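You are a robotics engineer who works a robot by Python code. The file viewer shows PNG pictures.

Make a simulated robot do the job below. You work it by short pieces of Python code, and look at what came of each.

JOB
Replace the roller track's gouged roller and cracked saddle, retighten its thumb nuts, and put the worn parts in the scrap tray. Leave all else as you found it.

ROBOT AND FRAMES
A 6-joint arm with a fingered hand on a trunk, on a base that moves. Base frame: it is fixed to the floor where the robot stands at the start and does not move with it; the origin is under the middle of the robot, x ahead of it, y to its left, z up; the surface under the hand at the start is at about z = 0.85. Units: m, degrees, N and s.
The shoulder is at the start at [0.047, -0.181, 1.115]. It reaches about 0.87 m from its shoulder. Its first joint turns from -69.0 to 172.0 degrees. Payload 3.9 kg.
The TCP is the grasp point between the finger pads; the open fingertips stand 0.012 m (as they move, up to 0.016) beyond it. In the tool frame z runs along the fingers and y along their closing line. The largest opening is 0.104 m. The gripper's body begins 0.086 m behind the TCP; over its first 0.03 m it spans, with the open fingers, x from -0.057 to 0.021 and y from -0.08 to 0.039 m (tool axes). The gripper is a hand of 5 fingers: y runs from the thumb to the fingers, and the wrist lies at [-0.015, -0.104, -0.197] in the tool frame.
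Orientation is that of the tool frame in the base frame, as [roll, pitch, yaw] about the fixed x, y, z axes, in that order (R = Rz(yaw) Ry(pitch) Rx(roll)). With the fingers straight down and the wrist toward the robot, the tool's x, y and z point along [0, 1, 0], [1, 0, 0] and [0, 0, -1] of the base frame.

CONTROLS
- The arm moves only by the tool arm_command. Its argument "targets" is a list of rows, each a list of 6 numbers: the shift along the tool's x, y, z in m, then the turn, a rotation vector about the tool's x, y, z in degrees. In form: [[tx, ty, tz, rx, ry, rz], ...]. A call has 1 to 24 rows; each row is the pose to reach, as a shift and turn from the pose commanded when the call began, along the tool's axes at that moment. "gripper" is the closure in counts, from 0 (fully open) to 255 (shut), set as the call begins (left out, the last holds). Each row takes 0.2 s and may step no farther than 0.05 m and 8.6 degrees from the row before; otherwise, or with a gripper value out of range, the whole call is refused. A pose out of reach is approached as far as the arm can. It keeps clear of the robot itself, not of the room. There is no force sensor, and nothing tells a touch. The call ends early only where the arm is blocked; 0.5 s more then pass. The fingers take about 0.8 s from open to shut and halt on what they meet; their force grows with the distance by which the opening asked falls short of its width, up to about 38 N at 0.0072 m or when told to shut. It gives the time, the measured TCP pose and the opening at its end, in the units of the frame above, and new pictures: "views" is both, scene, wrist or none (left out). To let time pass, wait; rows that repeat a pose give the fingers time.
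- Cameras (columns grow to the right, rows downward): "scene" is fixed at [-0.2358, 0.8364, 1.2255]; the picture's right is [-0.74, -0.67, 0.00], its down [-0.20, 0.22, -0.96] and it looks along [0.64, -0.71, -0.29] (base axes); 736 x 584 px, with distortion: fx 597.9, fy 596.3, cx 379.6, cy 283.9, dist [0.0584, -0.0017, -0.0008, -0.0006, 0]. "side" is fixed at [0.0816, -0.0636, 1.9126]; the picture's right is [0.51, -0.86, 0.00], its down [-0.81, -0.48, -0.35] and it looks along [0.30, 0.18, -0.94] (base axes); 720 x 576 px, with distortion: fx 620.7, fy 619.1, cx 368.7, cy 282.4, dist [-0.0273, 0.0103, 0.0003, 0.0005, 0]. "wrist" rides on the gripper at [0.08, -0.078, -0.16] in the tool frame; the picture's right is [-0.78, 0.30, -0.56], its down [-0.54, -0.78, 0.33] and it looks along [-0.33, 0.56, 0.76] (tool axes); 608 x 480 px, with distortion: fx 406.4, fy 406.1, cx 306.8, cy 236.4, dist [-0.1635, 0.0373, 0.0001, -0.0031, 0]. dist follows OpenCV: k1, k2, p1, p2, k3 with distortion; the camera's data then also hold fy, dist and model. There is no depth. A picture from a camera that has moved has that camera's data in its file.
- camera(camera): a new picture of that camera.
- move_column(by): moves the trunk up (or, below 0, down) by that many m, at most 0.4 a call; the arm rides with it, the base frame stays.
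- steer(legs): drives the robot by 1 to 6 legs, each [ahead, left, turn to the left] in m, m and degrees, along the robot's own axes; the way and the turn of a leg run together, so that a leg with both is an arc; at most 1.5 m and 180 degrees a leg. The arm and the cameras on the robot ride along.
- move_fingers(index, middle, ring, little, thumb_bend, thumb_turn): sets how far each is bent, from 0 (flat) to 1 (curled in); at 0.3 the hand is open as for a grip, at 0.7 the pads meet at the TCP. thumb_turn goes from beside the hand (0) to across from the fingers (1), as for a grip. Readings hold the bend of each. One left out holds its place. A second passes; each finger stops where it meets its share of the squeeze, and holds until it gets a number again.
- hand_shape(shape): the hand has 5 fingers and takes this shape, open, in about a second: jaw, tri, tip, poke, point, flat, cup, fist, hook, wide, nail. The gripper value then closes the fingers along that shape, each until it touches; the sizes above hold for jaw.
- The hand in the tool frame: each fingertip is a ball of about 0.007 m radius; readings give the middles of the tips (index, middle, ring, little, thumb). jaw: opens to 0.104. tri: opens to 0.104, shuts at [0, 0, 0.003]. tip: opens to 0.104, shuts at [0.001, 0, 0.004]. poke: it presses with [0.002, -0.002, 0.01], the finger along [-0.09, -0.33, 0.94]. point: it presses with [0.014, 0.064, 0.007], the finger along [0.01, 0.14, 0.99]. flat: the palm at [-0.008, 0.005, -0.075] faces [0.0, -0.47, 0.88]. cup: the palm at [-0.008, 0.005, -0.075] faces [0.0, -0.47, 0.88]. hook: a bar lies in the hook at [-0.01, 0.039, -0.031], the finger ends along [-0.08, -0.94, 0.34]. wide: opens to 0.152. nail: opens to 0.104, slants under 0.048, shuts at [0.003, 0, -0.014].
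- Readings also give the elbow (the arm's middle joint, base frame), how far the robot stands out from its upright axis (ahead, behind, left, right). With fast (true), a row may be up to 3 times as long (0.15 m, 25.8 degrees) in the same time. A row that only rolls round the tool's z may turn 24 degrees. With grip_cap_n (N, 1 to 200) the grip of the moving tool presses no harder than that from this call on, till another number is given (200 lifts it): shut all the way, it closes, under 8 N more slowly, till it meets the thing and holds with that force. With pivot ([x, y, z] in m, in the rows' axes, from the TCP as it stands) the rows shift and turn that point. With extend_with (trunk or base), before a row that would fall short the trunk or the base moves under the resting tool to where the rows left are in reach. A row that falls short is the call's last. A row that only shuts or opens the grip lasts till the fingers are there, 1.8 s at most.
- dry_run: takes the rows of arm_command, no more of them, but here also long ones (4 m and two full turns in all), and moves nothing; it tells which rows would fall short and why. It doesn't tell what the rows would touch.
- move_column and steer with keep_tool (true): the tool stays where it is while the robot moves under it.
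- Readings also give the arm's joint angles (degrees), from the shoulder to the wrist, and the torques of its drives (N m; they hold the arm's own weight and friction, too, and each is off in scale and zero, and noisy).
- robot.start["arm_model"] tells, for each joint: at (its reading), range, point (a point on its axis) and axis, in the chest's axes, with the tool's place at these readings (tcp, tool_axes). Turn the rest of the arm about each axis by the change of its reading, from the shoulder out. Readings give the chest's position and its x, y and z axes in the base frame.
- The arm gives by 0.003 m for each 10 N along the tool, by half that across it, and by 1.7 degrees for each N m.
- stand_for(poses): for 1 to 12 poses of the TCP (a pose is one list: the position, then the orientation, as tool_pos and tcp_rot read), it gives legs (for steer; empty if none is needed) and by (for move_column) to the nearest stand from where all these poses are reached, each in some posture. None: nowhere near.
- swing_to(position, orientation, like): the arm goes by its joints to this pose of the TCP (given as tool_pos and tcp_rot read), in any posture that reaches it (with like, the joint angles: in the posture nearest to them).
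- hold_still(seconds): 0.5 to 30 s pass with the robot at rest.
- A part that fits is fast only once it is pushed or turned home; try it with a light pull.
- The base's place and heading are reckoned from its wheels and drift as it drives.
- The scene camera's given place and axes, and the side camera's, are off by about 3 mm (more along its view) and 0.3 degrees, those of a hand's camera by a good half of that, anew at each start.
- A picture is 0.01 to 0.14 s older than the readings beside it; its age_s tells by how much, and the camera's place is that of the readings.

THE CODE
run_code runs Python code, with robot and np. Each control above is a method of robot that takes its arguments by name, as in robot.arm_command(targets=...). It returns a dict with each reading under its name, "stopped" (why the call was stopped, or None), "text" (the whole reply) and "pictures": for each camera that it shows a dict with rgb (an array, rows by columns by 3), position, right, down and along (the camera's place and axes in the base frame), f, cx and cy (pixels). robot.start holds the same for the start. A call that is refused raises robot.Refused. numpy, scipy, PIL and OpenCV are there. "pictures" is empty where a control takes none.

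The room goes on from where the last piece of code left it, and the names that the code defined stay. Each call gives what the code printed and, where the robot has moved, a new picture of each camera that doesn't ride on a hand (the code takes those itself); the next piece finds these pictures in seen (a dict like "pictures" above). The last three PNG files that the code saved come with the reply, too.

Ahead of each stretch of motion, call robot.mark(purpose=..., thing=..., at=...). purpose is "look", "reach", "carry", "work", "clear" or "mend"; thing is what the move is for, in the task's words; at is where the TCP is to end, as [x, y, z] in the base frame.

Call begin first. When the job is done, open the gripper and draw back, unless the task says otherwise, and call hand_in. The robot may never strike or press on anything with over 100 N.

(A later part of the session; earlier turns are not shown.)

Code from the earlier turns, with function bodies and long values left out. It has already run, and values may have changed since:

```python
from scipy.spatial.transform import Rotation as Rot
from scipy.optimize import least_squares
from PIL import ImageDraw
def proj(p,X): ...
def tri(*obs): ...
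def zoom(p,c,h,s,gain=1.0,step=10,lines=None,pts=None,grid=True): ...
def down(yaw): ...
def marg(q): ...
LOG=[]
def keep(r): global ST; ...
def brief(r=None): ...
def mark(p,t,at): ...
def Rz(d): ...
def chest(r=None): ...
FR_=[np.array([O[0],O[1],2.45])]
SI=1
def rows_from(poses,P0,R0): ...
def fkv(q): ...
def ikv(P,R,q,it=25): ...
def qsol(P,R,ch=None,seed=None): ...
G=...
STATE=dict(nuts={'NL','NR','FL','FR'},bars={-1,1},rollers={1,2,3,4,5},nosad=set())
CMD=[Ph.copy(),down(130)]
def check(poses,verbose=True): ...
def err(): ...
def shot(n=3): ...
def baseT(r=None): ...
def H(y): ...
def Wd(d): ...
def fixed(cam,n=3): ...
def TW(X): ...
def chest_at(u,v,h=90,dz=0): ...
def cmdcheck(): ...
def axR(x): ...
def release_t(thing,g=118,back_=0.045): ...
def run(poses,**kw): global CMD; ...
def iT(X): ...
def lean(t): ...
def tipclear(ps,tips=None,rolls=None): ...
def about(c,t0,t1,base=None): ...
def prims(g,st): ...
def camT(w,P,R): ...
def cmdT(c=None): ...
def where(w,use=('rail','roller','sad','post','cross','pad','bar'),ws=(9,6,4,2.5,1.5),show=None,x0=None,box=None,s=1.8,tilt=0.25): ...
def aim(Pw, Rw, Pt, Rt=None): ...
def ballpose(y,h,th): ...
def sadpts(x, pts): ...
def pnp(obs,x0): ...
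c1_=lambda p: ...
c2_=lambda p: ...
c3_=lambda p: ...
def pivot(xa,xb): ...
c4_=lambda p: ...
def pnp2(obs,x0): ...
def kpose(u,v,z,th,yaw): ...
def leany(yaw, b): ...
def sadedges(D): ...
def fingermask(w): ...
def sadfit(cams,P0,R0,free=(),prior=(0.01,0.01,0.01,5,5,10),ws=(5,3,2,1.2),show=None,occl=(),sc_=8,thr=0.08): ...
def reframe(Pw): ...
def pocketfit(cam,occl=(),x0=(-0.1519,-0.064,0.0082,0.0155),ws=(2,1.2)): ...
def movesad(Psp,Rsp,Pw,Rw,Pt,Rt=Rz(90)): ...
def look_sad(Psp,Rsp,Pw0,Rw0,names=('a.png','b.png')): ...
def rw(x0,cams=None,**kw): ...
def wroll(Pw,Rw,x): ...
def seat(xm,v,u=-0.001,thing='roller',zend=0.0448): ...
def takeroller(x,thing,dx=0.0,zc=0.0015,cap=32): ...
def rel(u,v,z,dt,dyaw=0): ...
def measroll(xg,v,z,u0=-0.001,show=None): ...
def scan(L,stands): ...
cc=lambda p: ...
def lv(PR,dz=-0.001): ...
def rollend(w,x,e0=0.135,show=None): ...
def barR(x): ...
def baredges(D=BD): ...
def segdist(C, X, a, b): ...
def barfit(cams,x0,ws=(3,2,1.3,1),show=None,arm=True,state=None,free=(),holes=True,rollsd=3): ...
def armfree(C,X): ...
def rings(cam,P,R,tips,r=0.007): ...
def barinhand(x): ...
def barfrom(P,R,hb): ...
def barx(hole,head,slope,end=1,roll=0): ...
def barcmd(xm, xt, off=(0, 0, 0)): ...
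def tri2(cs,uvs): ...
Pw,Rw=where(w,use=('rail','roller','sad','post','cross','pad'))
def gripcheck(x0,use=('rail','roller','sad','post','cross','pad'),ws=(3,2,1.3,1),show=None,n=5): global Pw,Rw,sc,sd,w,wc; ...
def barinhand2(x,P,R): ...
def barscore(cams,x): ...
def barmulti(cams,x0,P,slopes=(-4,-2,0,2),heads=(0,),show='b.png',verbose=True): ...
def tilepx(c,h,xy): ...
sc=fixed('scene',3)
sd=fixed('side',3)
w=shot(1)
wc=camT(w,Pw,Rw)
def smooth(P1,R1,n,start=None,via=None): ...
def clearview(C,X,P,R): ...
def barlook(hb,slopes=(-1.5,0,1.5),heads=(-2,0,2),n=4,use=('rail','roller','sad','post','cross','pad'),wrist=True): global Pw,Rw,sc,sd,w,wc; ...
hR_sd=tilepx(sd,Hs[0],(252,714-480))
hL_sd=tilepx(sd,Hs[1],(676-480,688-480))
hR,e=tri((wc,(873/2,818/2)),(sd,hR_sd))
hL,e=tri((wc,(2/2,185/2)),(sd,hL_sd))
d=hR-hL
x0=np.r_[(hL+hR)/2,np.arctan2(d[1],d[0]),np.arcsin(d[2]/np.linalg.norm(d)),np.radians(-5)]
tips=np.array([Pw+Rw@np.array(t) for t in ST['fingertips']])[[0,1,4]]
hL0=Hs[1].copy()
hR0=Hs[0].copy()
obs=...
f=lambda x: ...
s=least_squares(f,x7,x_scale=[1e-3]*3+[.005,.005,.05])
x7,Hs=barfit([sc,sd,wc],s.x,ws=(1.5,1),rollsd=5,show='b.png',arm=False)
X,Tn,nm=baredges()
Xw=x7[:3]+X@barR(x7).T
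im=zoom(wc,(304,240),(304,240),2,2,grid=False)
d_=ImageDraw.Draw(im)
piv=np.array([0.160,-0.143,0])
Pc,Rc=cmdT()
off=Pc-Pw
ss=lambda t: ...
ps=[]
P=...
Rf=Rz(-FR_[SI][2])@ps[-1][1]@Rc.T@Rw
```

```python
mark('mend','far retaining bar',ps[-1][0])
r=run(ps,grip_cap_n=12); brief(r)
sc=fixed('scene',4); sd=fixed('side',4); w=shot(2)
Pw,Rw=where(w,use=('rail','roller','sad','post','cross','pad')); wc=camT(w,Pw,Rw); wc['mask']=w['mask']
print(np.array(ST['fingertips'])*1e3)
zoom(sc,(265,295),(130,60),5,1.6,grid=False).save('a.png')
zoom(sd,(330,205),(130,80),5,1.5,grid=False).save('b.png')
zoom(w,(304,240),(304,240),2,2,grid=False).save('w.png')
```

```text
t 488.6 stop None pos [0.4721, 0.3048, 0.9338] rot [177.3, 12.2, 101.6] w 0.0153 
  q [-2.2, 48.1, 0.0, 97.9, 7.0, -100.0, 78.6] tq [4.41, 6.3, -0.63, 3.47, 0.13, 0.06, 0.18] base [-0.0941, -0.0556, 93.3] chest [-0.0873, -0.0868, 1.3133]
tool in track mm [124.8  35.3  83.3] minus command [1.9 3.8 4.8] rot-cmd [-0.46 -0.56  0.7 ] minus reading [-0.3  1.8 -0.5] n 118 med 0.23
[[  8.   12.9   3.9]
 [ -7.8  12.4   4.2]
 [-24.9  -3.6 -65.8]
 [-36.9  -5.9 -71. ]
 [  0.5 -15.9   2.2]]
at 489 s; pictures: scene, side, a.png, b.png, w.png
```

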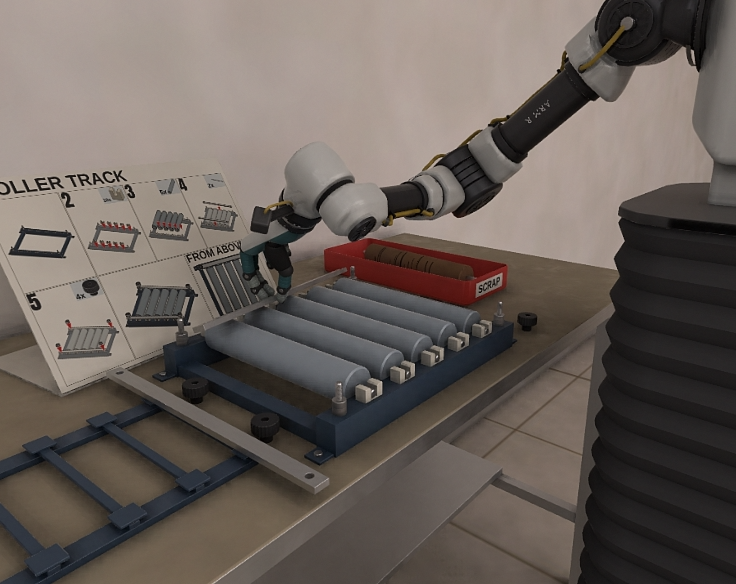

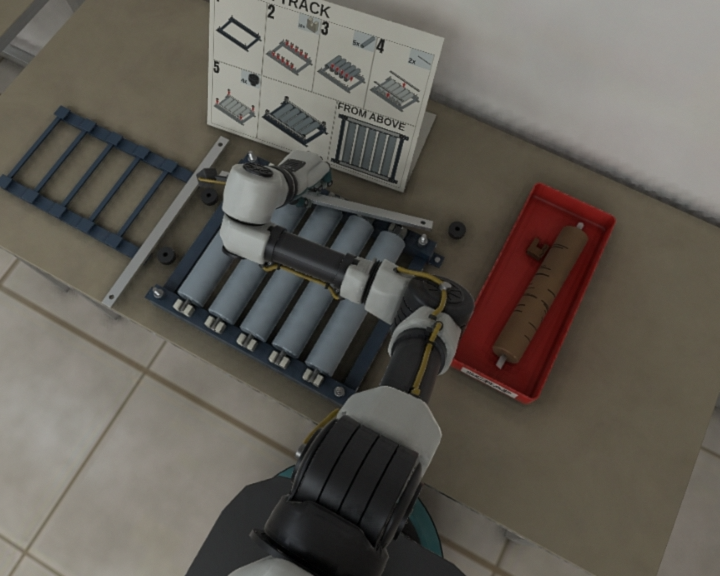

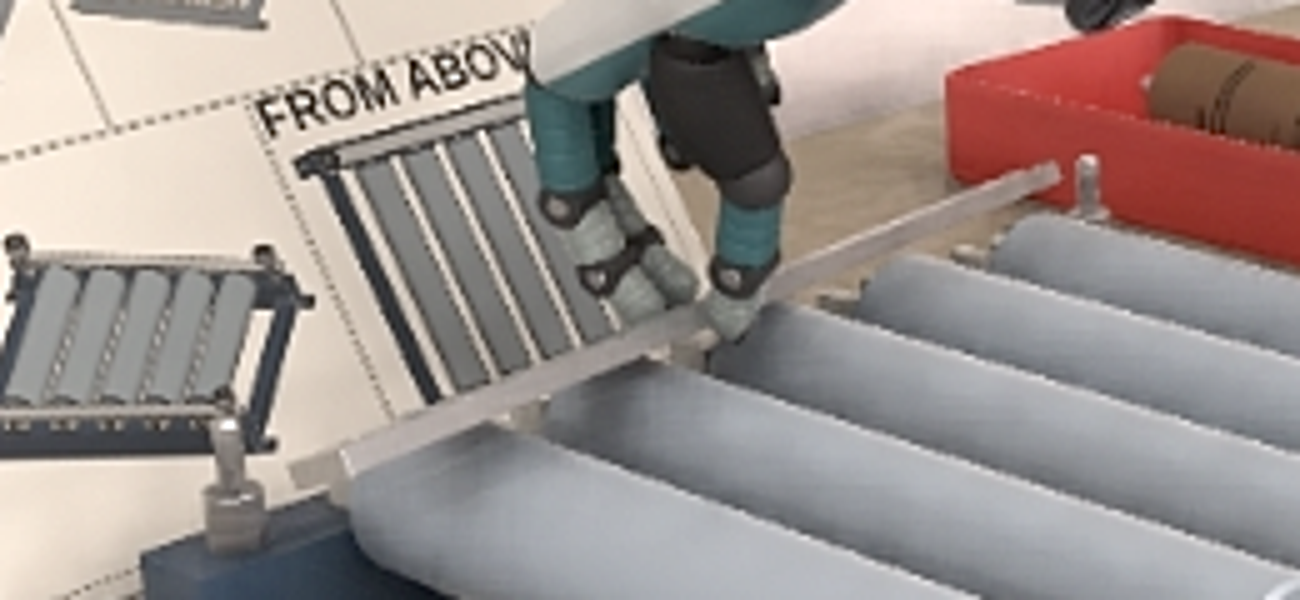

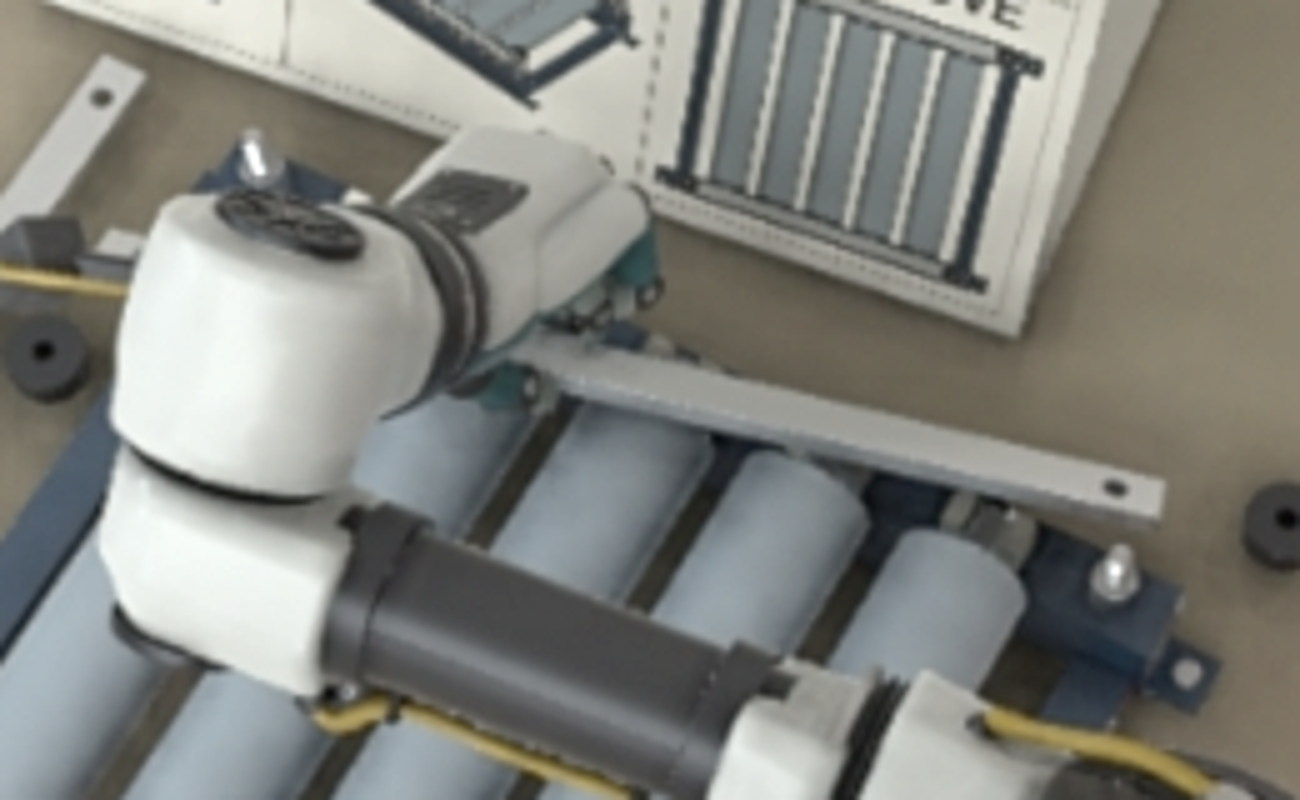

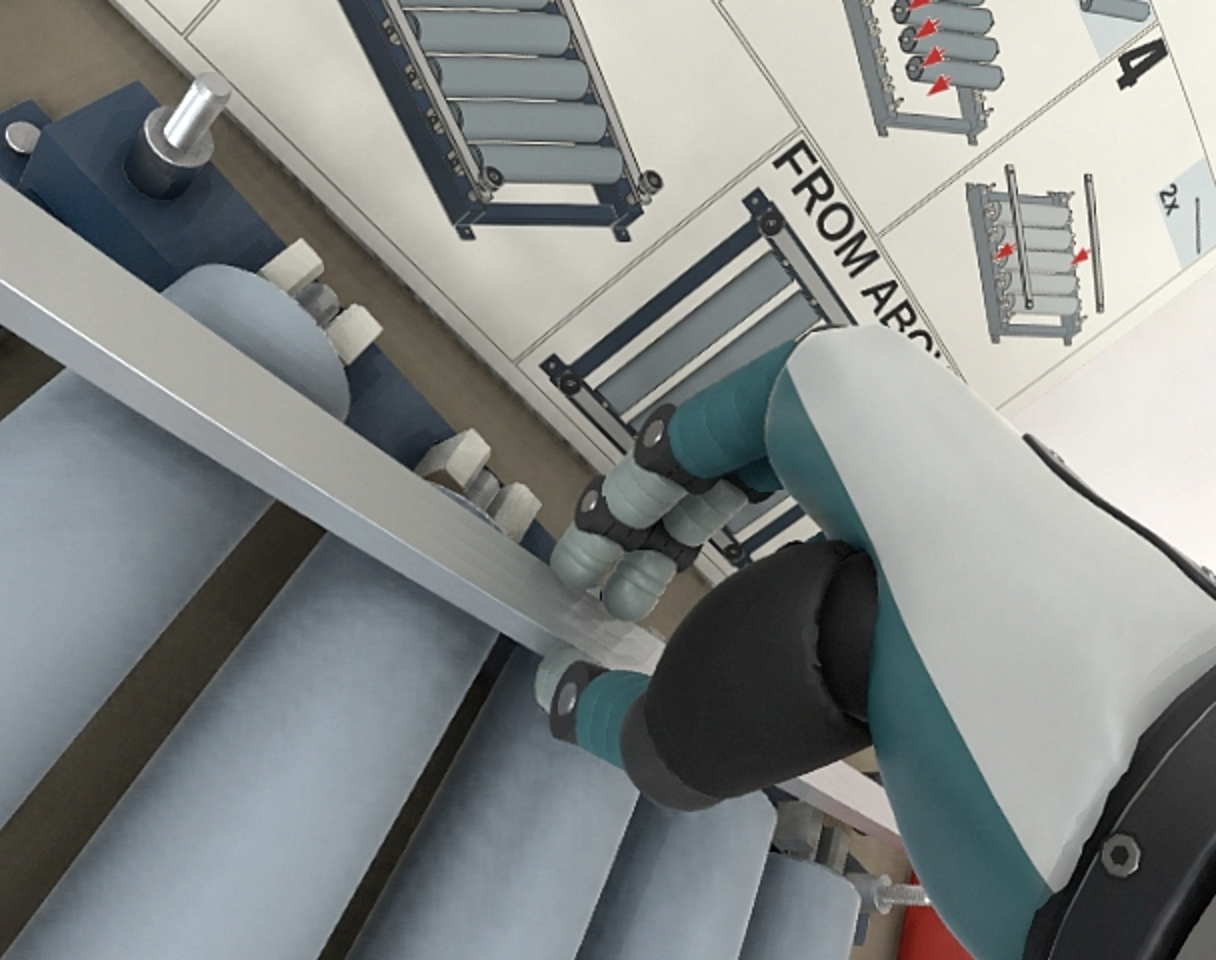

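```python
obs=[(sc,(135+343/5-.5,235+452/5-.5),[-0.195,-0.0102,0]),(sc,(135+288/5-.5,235+465/5-.5),[-0.195,0.0102,0]),(sc,(135+1055/5-.5,235+160/5-.5),[0.195,-0.0102,0]),
     (sd,(200+1116/5-.5,125+487/5-.5),[0.1779,0,0]),(sd,(200+1163/5-.5,125+479/5-.5),[0.195,0.0102,0]),(sd,(200+1159/5-.5,125+520/5-.5),[0.195,-0.0102,0]),(sd,(200+110/5-.5,125+229/5-.5),[-0.195,0.0102,0])]
f=lambda x:np.concatenate([proj(c,x[:3]+barR(x)@np.array(X))-np.array(u) for c,u,X in obs])
s=least_squares(f,np.r_[0.13,0.005,0.08,np.radians([-74,0,-20])],x_scale=[1e-3]*3+[.005,.005,.05]); print(s.x,np.degrees(s.x[3:]),s.fun.round(1))
x8,Hs=barfit([sc,sd,wc],s.x,ws=(2,1.5,1),rollsd=5,show='b.png',arm=False); print(barscore([sc,sd,wc],x8),x8)
tips=np.array([Pw+Rw@np.array(t) for t in ST['fingertips']])[[0,1,4]]
print('tips in bar frame',((tips-x8[:3])@barR(x8)*1e3).round(1).tolist(),tips)
for X in ([0.064,-0.0102,-0.007],[0.064,0.0102,-0.007],[0,-0.0102,-0.007],[0,0.0102,-0.007],[0,0,-0.0035],[-0.128,-0.0102,-0.007],[-0.128,0.0102,-0.007]):
    print(X,((x8[:3]+barR(x8)@X)*1e3).round(1))
```

```text
[ 0.1318  0.008   0.0784 -1.3101 -0.0545 -0.3496] [-75.0645  -3.1204 -20.0299] [ 0.1 -0.1 -0.4  0.1  0.4  0.2 -0.1  0.1  0.7  0.  -0.1 -0.3 -0.3  0.2]
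holes (underside) +end [ 173.81 -164.33   63.7 ] -end [ 84.06 179.46  82.4 ] head,slope,roll [-75.37  -3.01 -21.77] n [(129, 18, 30), (119, 13, 22), (62, 0, 0)] med 0.22 {}
[83, 67, 60] [ 0.1315  0.0079  0.0795 -1.3154 -0.0526 -0.3799]
tips in bar frame [[-33.7, 14.2, 2.5], [-18.5, 10.7, 5.2], [-29.9, -14.0, -6.3]] [[0.1367 0.0441 0.0784]
 [0.1384 0.0287 0.0814]
 [0.1091 0.0329 0.0804]]
[0.064, -0.0102, -0.007] [136.  -56.9  73.5]
[0.064, 0.0102, -0.007] [154.2 -51.7  65.9]
[0, -0.0102, -0.007] [119.8   5.   76.8]
[0, 0.0102, -0.007] [138.1  10.2  69.3]
[0, 0, -0.0035] [130.2   7.7  76.3]
[-0.128, -0.0102, -0.007] [ 87.5 128.7  83.6]
[-0.128, 0.0102, -0.007] [105.8 133.8  76. ]
at 489 s; pictures: b.png
```

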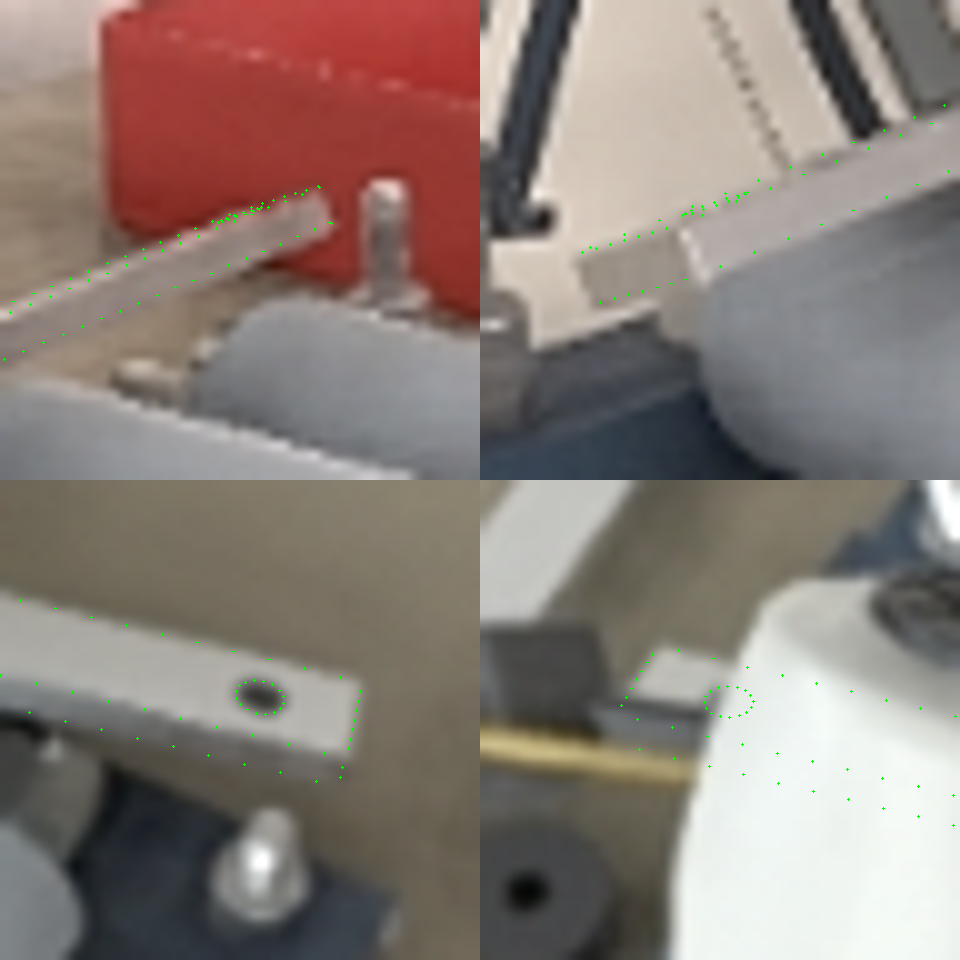

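```python
P1=CMD[0]+Wd([-0.0105,0.011,0.002])
mark('mend','far retaining bar',P1)
ps=smooth(P1,CMD[1],4); r=run(ps); brief(r)
sc=fixed('scene',4); sd=fixed('side',4); w=shot(2)
Pw,Rw=where(w,use=('rail','roller','sad','post','cross','pad')); wc=camT(w,Pw,Rw); wc['mask']=w['mask']
x9,Hs=barmulti([sc,sd,wc],x8+[-0.010,0.011,0.001,0,0,0],Pw,slopes=(-1.5,0,1.5,3),heads=(-2,0,2),verbose=False); print(x9,barscore([sc,sd,wc],x9))
tips=np.array([Pw+Rw@np.array(t) for t in ST['fingertips']])[[0,1,4]]
print('tips in bar frame',((tips-x9[:3])@barR(x9)*1e3).round(1).tolist(),tips)
zoom(sd,(330,205),(130,80),5,1.5,grid=False).save('a.png')
zoom(w,(304,240),(304,240),2,2,grid=False).save('w.png')
```

```text
t 489.6 stop None pos [0.4612, 0.3133, 0.9349] rot [177.1, 12.2, 101.3] w 0.016 
  q [1.0, 44.6, 0.0, 96.9, 3.3, -101.7, 75.9] tq [5.25, 5.42, -0.64, 4.24, -0.03, 0.27, 0.19] base [-0.0941, -0.0556, 93.3] chest [-0.0874, -0.087, 1.3132]
tool in track mm [114.2  43.2  84.8] minus command [1.8 0.7 4.3] rot-cmd [-0.41 -1.1   0.79] minus reading [-0.5  0.7 -0.1] n 125 med 0.29
holes (underside) +end [ 169.33 -154.85   73.2 ] -end [ 69.76 186.71  76.64] head,slope,roll [-73.75  -0.55 -21.42] n [(114, 18, 13), (61, 14, 16), (56, 0, 0)] med 0.19 {}
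[ 0.122   0.0166  0.0814 -1.2871 -0.0097 -0.3738] [95, 78, 56]
tips in bar frame [[-32.9, 13.6, 3.4], [-17.7, 9.9, 5.4], [-28.3, -13.7, -5.0]] [[0.1261 0.0521 0.08  ]
 [0.1278 0.0367 0.083 ]
 [0.1001 0.0396 0.082 ]]
at 490 s; pictures: scene, side, b.png, a.png, w.png
```

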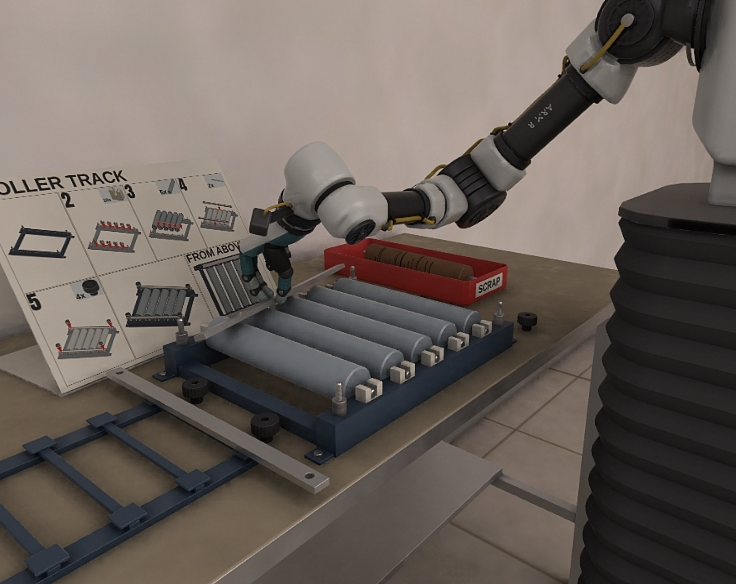

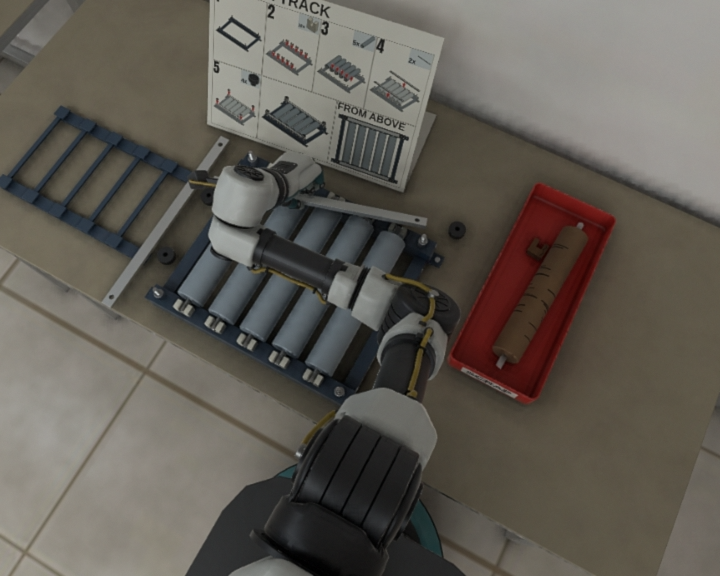

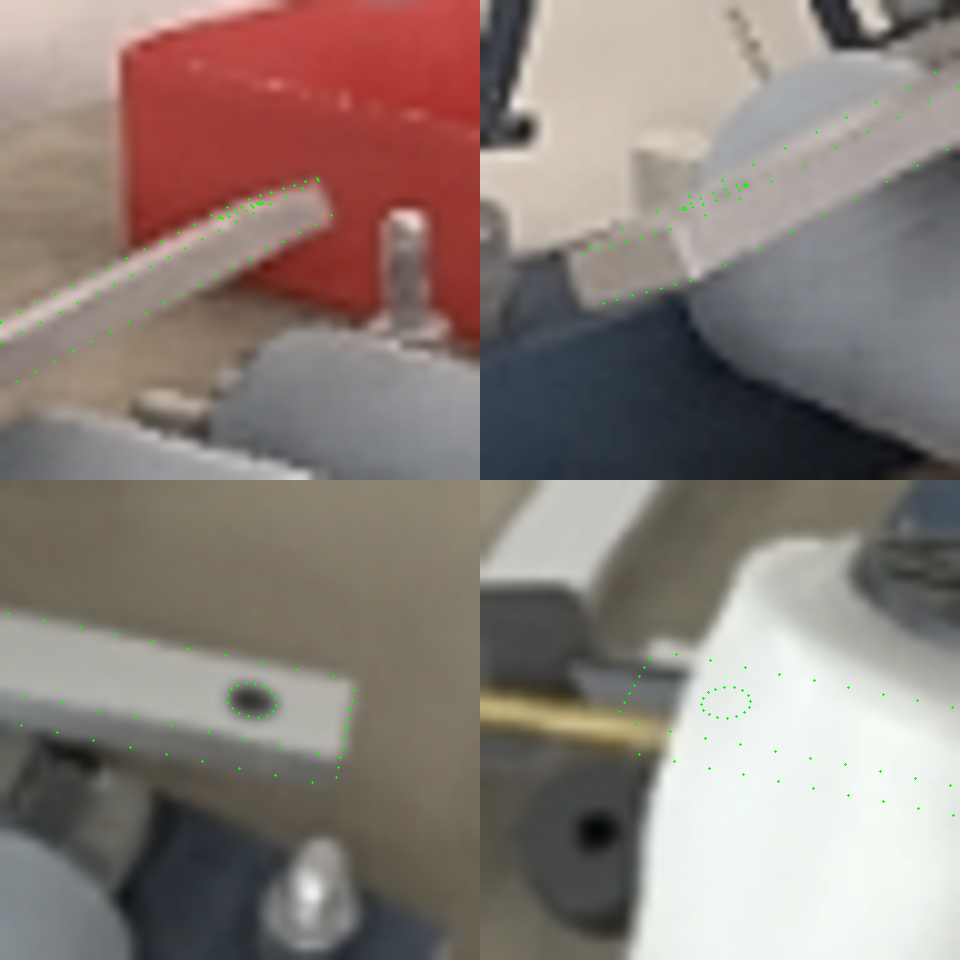

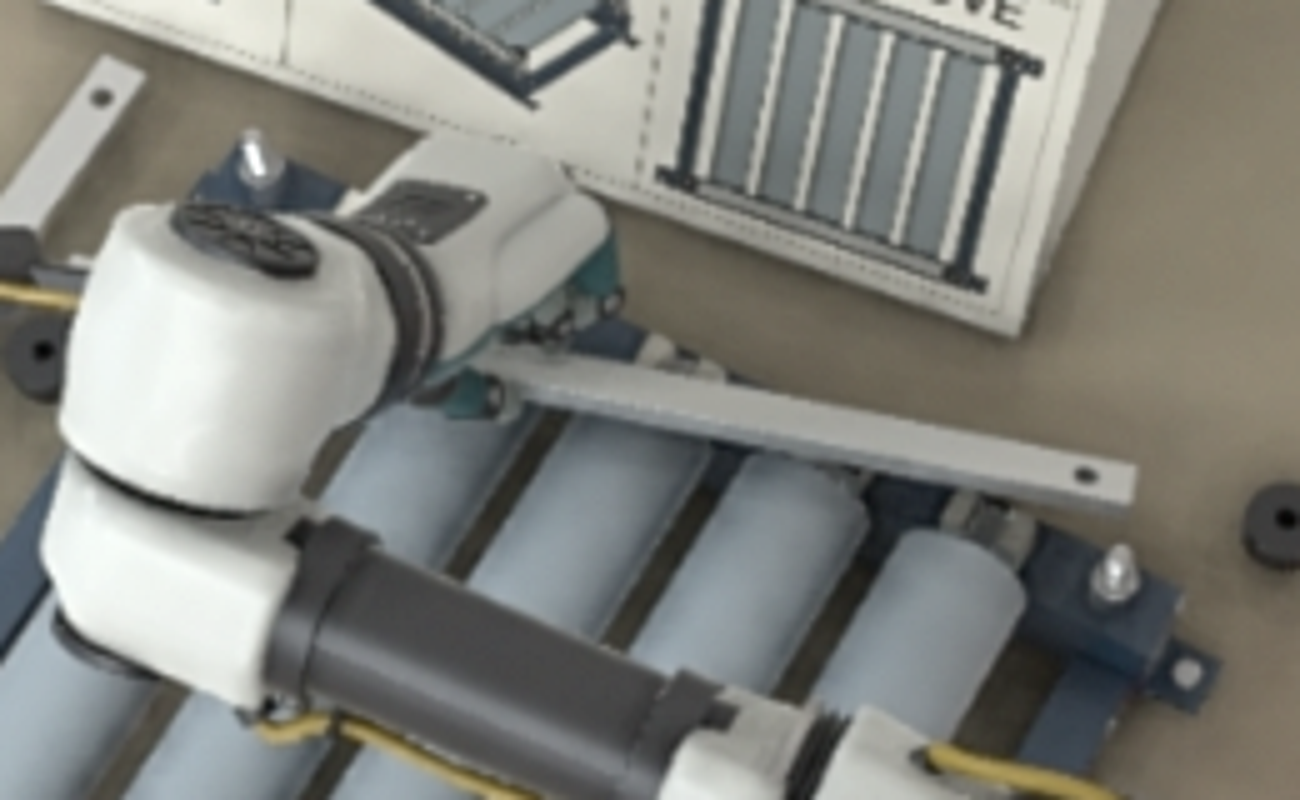

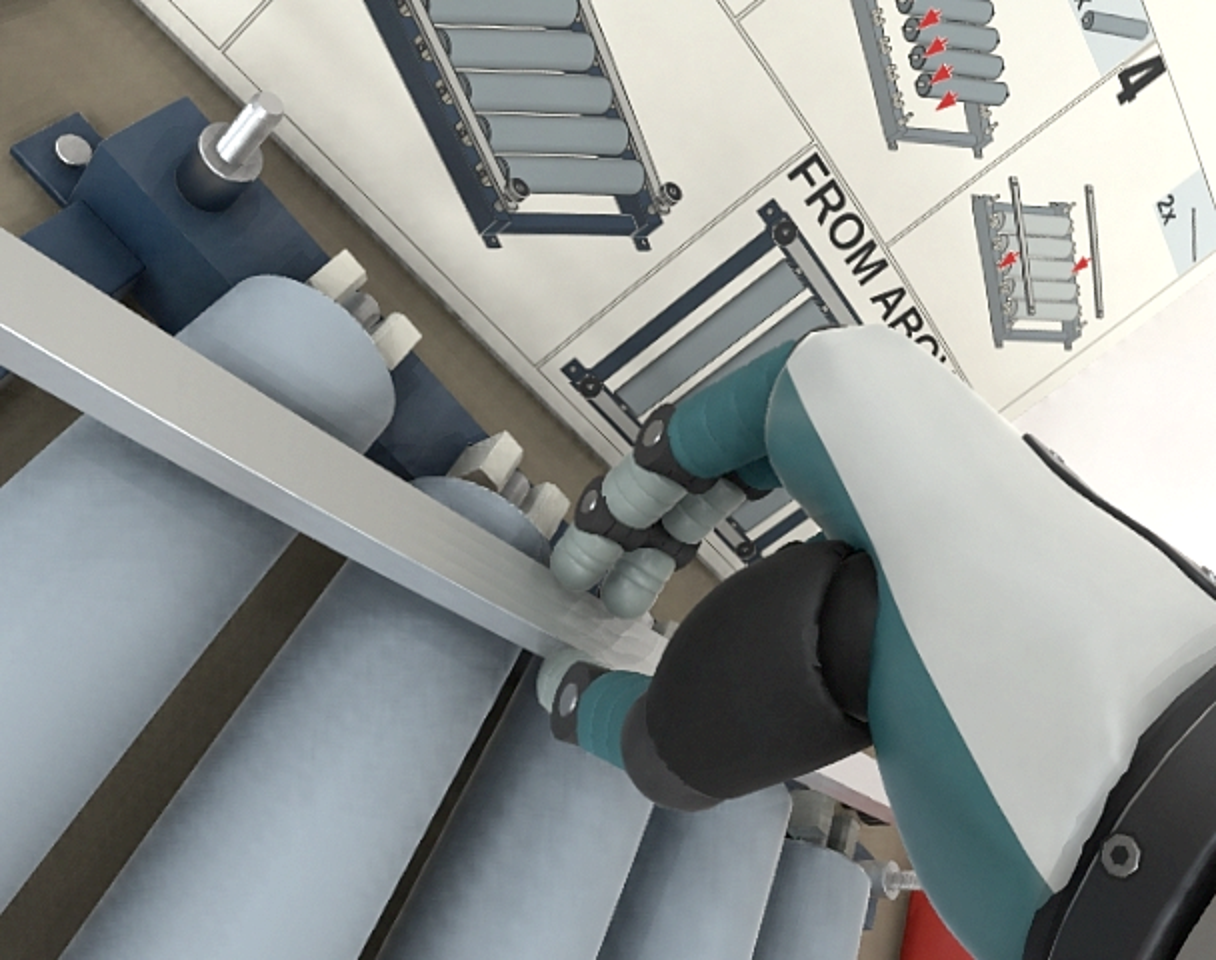

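```python
xe=np.r_[0.1187,0.0157,0.078,x9[3],0,0]; Rb=barR(xe)
Rt=np.array([-Rb[:,0],Rb[:,1],-Rb[:,2]]).T; Pt=xe[:3]+Rb@[-0.013,0.001,0.001]
P=TW(Pt-np.array([0.0012,0.002,0.0])); R=Rz(FR_[SI][2])@Rot.from_rotvec([0.5,0.6,-0.8],degrees=True).as_matrix()@Rt
P1=CMD[0]+[0,0,0.003]
ps=[(CMD[0]+[0,0,0.002],CMD[1]),(P1,CMD[1])]+smooth(P,R,6,start=(P1,CMD[1]),via=(0,0,0.001)); assert check(ps)>0
mark('mend','far retaining bar',TW(Pt))
r=run(ps,gripper=165); brief(r)
sc=fixed('scene',4); sd=fixed('side',4); w=shot(2)
Pw,Rw=where(w,use=('rail','roller','sad','post','cross','pad')); wc=camT(w,Pw,Rw); wc['mask']=w['mask']
x10,Hs=barmulti([sc,sd,wc],xe,Pw,slopes=(0,),heads=(-2,-1,0,1,2),verbose=False); print(x10,barscore([sc,sd,wc],x10))
tips=np.array([Pw+Rw@np.array(t) for t in ST['fingertips']])[[0,1,4]]
print('tips in bar frame',((tips-x10[:3])@barR(x10)*1e3).round(1).tolist(),tips)
zoom(w,(304,240),(304,240),2,2,grid=False).save('w.png')
```

```text
rows 8 min margin -99.0 at 6 max dq 14.0 lowest elbow [-0.0466 -0.2518  1.0784]
Traceback (most recent call last):
  File "code191", line 5, in <module>
    ps=[(CMD[0]+[0,0,0.002],CMD[1]),(P1,CMD[1])]+smooth(P,R,6,start=(P1,CMD[1]),via=(0,0,0.001)); assert check(ps)>0
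                                                                                                         ^^^^^^^^^^^
AssertionError
at 490 s; pictures: none, as the robot has not moved
```

```python
d=robot.dry_run(targets=rows_from(ps,*CMD)); print(d['text'])
c,A=chest(); q=np.array(ST['joint angles'],float)
for p,R_ in ps:
    q2=ikv(((p-c)@A)[None],(A.T@R_)[None],q[None])[0]; print(q2.round(1))
    if not np.isnan(q2).any(): q=q2
print(robot.start['arm_model'])
```

```text
every row is in reach
fingertips at the last pose, as now bent (base frame): [[0.473, 0.31, 0.925], [0.478, 0.295, 0.925], [0.468, 0.273, 0.995], [0.471, 0.262, 1.0], [0.449, 0.293, 0.927]]
[   1.3   44.5    0.    95.9    4.3 -101.1   76.5]
[   1.3   44.6    0.    96.     4.4 -101.2   76.6]
[   0.5   45.3    0.    96.6    5.3 -100.7   77.3]
[ -3.6  49.1   0.   99.6   9.9 -98.   81.2]
[-12.   57.1   0.  104.1  17.8 -91.2  89.5]
[-25.9  71.2   0.  108.   26.7 -78.8 103.9]
[nan nan nan nan nan nan nan]
[nan nan nan nan nan nan nan]
{'at': [6.24, 142.1, 0.0, 128.66, 100.25, -29.16, 52.16], 'range': [[-66.0, 170.0], [-23.0, 147.0], [0.0, 0.0], [2.0, 144.0], [-164.0, 164.0], [-115.0, 115.0], [-172.0, 172.0]], 'point': [[0.0385, -0.1082, 0.0013], [0.0384, -0.1779, 0.0015], [0.0298, -0.2386, 0.0795], [0.0393, -0.3804, 0.2649], [0.1364, -0.3576, 0.246], [0.3419, -0.3165, 0.1973], [0.3809, -0.3167, 0.1585]], 'axis': [[-0.0004, -1.0, 0.0031], [-0.9939, 0.0001, -0.1099], [0.0, 0.0, 0.0], [-0.0672, 0.7909, 0.6082], [0.8305, 0.3822, -0.4053], [0.5561, -0.611, 0.5634], [0.7095, -0.004, -0.7047]], 'slides': [False, False, False, False, False, False, False], 'tcp': [0.4734, -0.3025, 0.0168], 'tool_axes': [[0.0007, 1.0, -0.005], [0.9898, 0.0001, 0.1425], [0.1425, -0.005, -0.9898]]}
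at 490 s; pictures: scene, side
```

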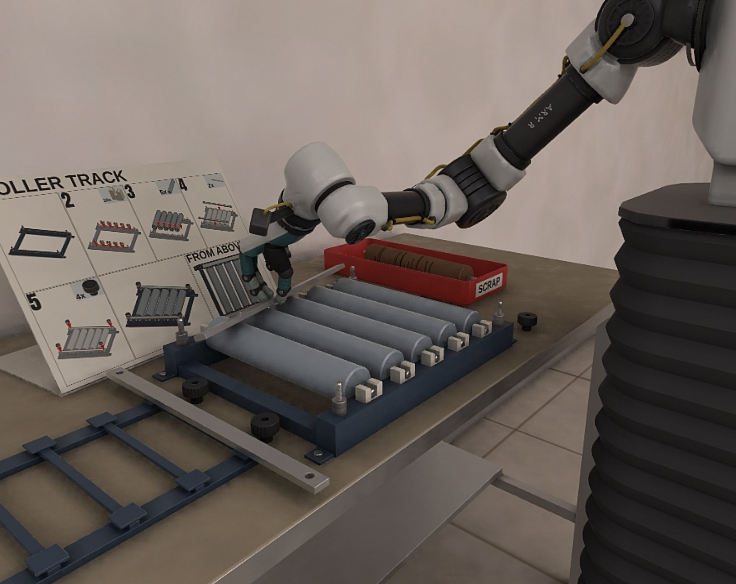

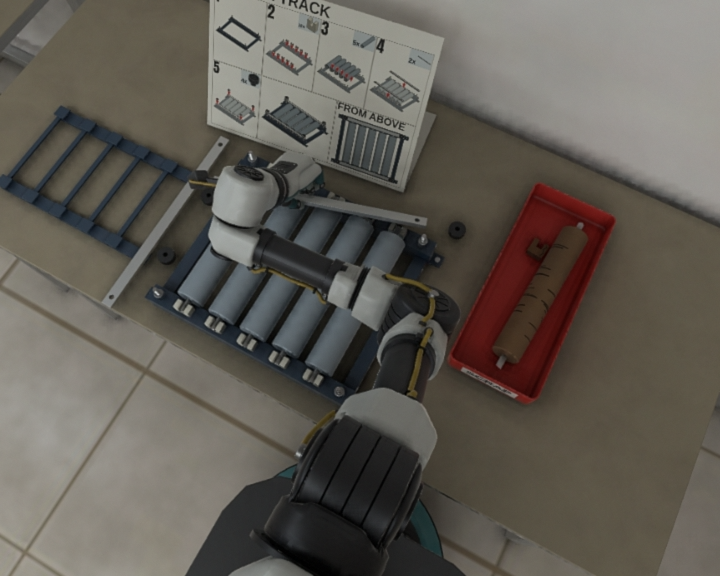

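```python
print(ST['trunk travel left (down, up)'], baseT() if callable(baseT) else baseT)
def cond(q):
    q=np.atleast_2d(q); ok=~np.isnan(q).any(1); out=np.zeros(len(q))
    if ok.any():
        p,r,pts,axs=fkv(q[ok]); J=np.concatenate([np.cross(axs,p[:,None]-pts),0.3*axs],2); out[ok]=np.linalg.svd(J,compute_uv=False)[:,-1]
    return out
poses={'regrip':([0.115,0.028,0.077],106),'far':([0.152,0.012,0.08],90),'farhi':([0.152,0.012,0.10],90),'rack':([-0.004,0.265,0.023],180),'near270':([-0.152,0.012,0.08],270),'near90':([-0.152,0.012,0.08],90),'mid225':([-0.09,0.14,0.11],225),'mid135':([-0.09,0.14,0.11],135)}
c,A=chest(); print(cond(np.array(ST['joint angles'],float)))
for dv,dz in ((0,0),(0,0.05),(0,0.1),(0,0.15),(-0.04,0),(-0.08,0),(-0.12,0),(-0.04,0.05),(-0.08,0.05)):
    ch=(c+Wd([0,dv,dz]),A); s=''
    for k,(P_,y) in poses.items():
        q=qsol(TW(P_),down(H(y)),ch); s+=' %s %.0f/%.3f'%(k,marg(q)[0],cond(q)[0])
    print(dv,dz,s)
```

```text
[-0.416, 0.041] [-0.461  -0.2938 89.9976]
[0.0715]
0 0  regrip -99/0.000 far -99/0.000 farhi -99/0.000 rack 52/0.091 near270 25/0.052 near90 6/0.108 mid225 38/0.072 mid135 20/0.099
0 0.05  regrip 40/0.058 far 33/0.059 farhi 32/0.044 rack 49/0.074 near270 30/0.072 near90 13/0.120 mid225 42/0.087 mid135 29/0.115
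0 0.1  regrip 45/0.091 far 38/0.087 farhi 36/0.077 rack 36/0.042 near270 27/0.091 near90 18/0.132 mid225 44/0.100 mid135 36/0.128
0 0.15  regrip 52/0.111 far 45/0.099 farhi 42/0.096 rack -99/0.000 near270 27/0.105 near90 18/0.139 mid225 47/0.102 mid135 35/0.132
-0.04 0  regrip 32/0.057 far 25/0.059 farhi 23/0.049 rack 48/0.065 near270 22/0.075 near90 6/0.121 mid225 33/0.091 mid135 23/0.117
-0.08 0  regrip 29/0.083 far 24/0.081 farhi 21/0.075 rack -99/0.000 near270 13/0.091 near90 7/0.136 mid225 28/0.097 mid135 26/0.131
-0.12 0  regrip 31/0.097 far 26/0.088 farhi 23/0.087 rack -99/0.000 near270 7/0.098 near90 8/0.150 mid225 27/0.089 mid135 30/0.134
-0.04 0.05  regrip 37/0.084 far 30/0.081 farhi 28/0.073 rack 30/0.031 near270 21/0.089 near90 13/0.132 mid225 36/0.099 mid135 31/0.128
-0.08 0.05  regrip 37/0.099 far 31/0.091 farhi 28/0.087 rack -99/0.000 near270 14/0.099 near90 13/0.144 mid225 33/0.097 mid135 34/0.135
at 490 s; pictures: none, as the robot has not moved
```

```python
def yawrange(P_,ch,ys=np.arange(20,320,4),m=3,cmin=0.03):
    Rs=np.array([down(H(y)) for y in ys]); q=qsol(TW(P_),Rs,ch); ok=(marg(q)>m)&(cond(q)>cmin)
    best=(0,0,0); i=0
    while i<len(ys):
        if ok[i]:
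            j=i
            while j+1<len(ys) and ok[j+1] and np.abs(q[j+1]-q[j]).max()<25: j+=1
            if j-i>best[0]: best=(j-i,ys[i],ys[j])
            i=j+1
        else: i+=1
    return int(best[1]),int(best[2])
for dv,dz in ((0,0),(0,0.04),(-0.05,0),(-0.02,0.04)):
    ch=chest_at(-0.461,-0.2938+dv,90,dz); s=''
    for k,(P_,y) in poses.items():
        q=qsol(TW(P_),down(H(y)),ch); s+=' %s %.0f/%.3f'%(k,marg(q)[0],cond(q)[0])
    print(dv,dz,s); print('   NL',yawrange([-0.152,0.178,0.09],ch),'FL',yawrange([0.152,0.178,0.09],ch),'pNL',yawrange([-0.082,0.223,0.023],ch),'pFL',yawrange([0.06,0.226,0.023],ch))
print(chest(),chest_at(-0.461,-0.2938,90,0),chest_at(-0.461,-0.2938,90,0.04))
```

```text
0 0  regrip -99/0.000 far -99/0.000 farhi -99/0.000 rack 52/0.093 near270 25/0.052 near90 6/0.108 mid225 37/0.072 mid135 20/0.099
   NL (80, 268) FL (60, 204) pNL (48, 260) pFL (72, 212)
0 0.04  regrip 38/0.057 far 31/0.058 farhi 30/0.044 rack 49/0.075 near270 29/0.073 near90 12/0.120 mid225 41/0.088 mid135 28/0.115
   NL (68, 276) FL (72, 192) pNL (64, 244) pFL (88, 196)
-0.05 0  regrip 30/0.064 far 24/0.065 farhi 22/0.056 rack 44/0.058 near270 19/0.079 near90 6/0.125 mid225 31/0.094 mid135 23/0.121
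   NL (68, 272) FL (84, 184) pNL (76, 236) pFL (100, 188)
-0.02 0.04  regrip 36/0.072 far 29/0.071 farhi 27/0.060 rack 45/0.059 near270 23/0.082 near90 12/0.127 mid225 37/0.095 mid135 29/0.122
   NL (60, 280) FL (80, 188) pNL (72, 236) pFL (100, 188)
(array([-0.0874, -0.087 ,  1.3132]), array([[-0.0598, -0.9982,  0.0031],
       [ 0.9982, -0.0598,  0.005 ],
       [-0.0048,  0.0034,  1.    ]])) (array([-0.0846, -0.0862,  1.3124]), array([[-0.0602, -0.9982,  0.0026],
       [ 0.9982, -0.0602,  0.0071],
       [-0.0069,  0.003 ,  1.    ]])) (array([-0.0827, -0.0945,  1.3524]), array([[-0.0614, -0.9981,  0.0042],
       [ 0.9979, -0.0615, -0.021 ],
       [ 0.0212,  0.0029,  0.9998]]))
at 490 s; pictures: none, as the robot has not moved
```

```python
mark('mend','far retaining bar',TW(Pt))
r=run([(CMD[0]+[0,0,0.002],CMD[1]),(CMD[0]+[0,0,0.004],CMD[1]),(CMD[0]+[0,0,0.007],CMD[1])],gripper=165); brief(r)
r=keep(robot.move_column(by=0.04,keep_tool=True)); brief(r); print({k:v for k,v in r.items() if k not in robot.start and not k.startswith('joints allow')})
d=cmdcheck()
sc=fixed('scene',4); sd=fixed('side',4); w=shot(2)
Pw,Rw=where(w,use=('rail','roller','sad','post','cross','pad')); wc=camT(w,Pw,Rw); wc['mask']=w['mask']
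x10,Hs=barmulti([sc,sd,wc],xe,Pw,slopes=(0,),heads=(-2,-1,0,1,2),verbose=False); print(x10,barscore([sc,sd,wc],x10))
tips=np.array([Pw+Rw@np.array(t) for t in ST['fingertips']])[[0,1,4]]
print('tips in bar frame',((tips-x10[:3])@barR(x10)*1e3).round(1).tolist(),tips)
zoom(w,(304,240),(304,240),2,2,grid=False).save('w.png')
```

```text
t 490.7 stop None pos [0.4606, 0.3141, 0.9366] rot [177.7, 12.4, 101.3] w 0.0378 
  q [1.3, 45.0, 0.0, 97.2, 4.1, -102.3, 75.9] tq [5.77, 8.8, -0.47, 4.91, -1.01, -0.03, 0.21] base [-0.0941, -0.0556, 93.3] chest [-0.0866, -0.0874, 1.3139]
t 492.1 stop None pos [0.4608, 0.3139, 0.9363] rot [177.7, 12.4, 101.3] w 0.0385 
  q [1.5, 40.1, 0.0, 91.4, -0.8, -96.9, 75.0] tq [5.88, 8.38, -0.61, 5.38, -1.0, -0.12, 0.22] base [-0.0941, -0.0556, 93.3] chest [-0.0866, -0.0881, 1.352]
{}
true command - my record (mm) [0.9 1.3 0. ]  reading - record [ 1.9  0.8 -1.2]
tool in track mm [113.5  45.1  86.6] minus command [ 1.1  2.6 -1. ] rot-cmd [-0.84 -0.4   0.39] minus reading [-0.8  1.9  0.3] n 141 med 0.39
holes (underside) +end [ 171.78 -157.47   71.2 ] -end [ 68.77 183.09  70.89] head,slope,roll [-73.17   0.05  -0.9 ] n [(127, 20, 32), (48, 14, 16), (64, 0, 0)] med 0.17 {}
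[ 0.1204  0.0128  0.078  -1.2771  0.0009 -0.0157] [169, 74, 63]
tips in bar frame [[-35.9, 28.5, 4.3], [-21.3, 26.4, 8.0], [-35.4, -23.1, 4.3]] [[0.1374 0.0555 0.0819]
 [0.1397 0.0409 0.0856]
 [0.0881 0.0401 0.0827]]
at 492 s; pictures: scene, side, b.png, w.png
```

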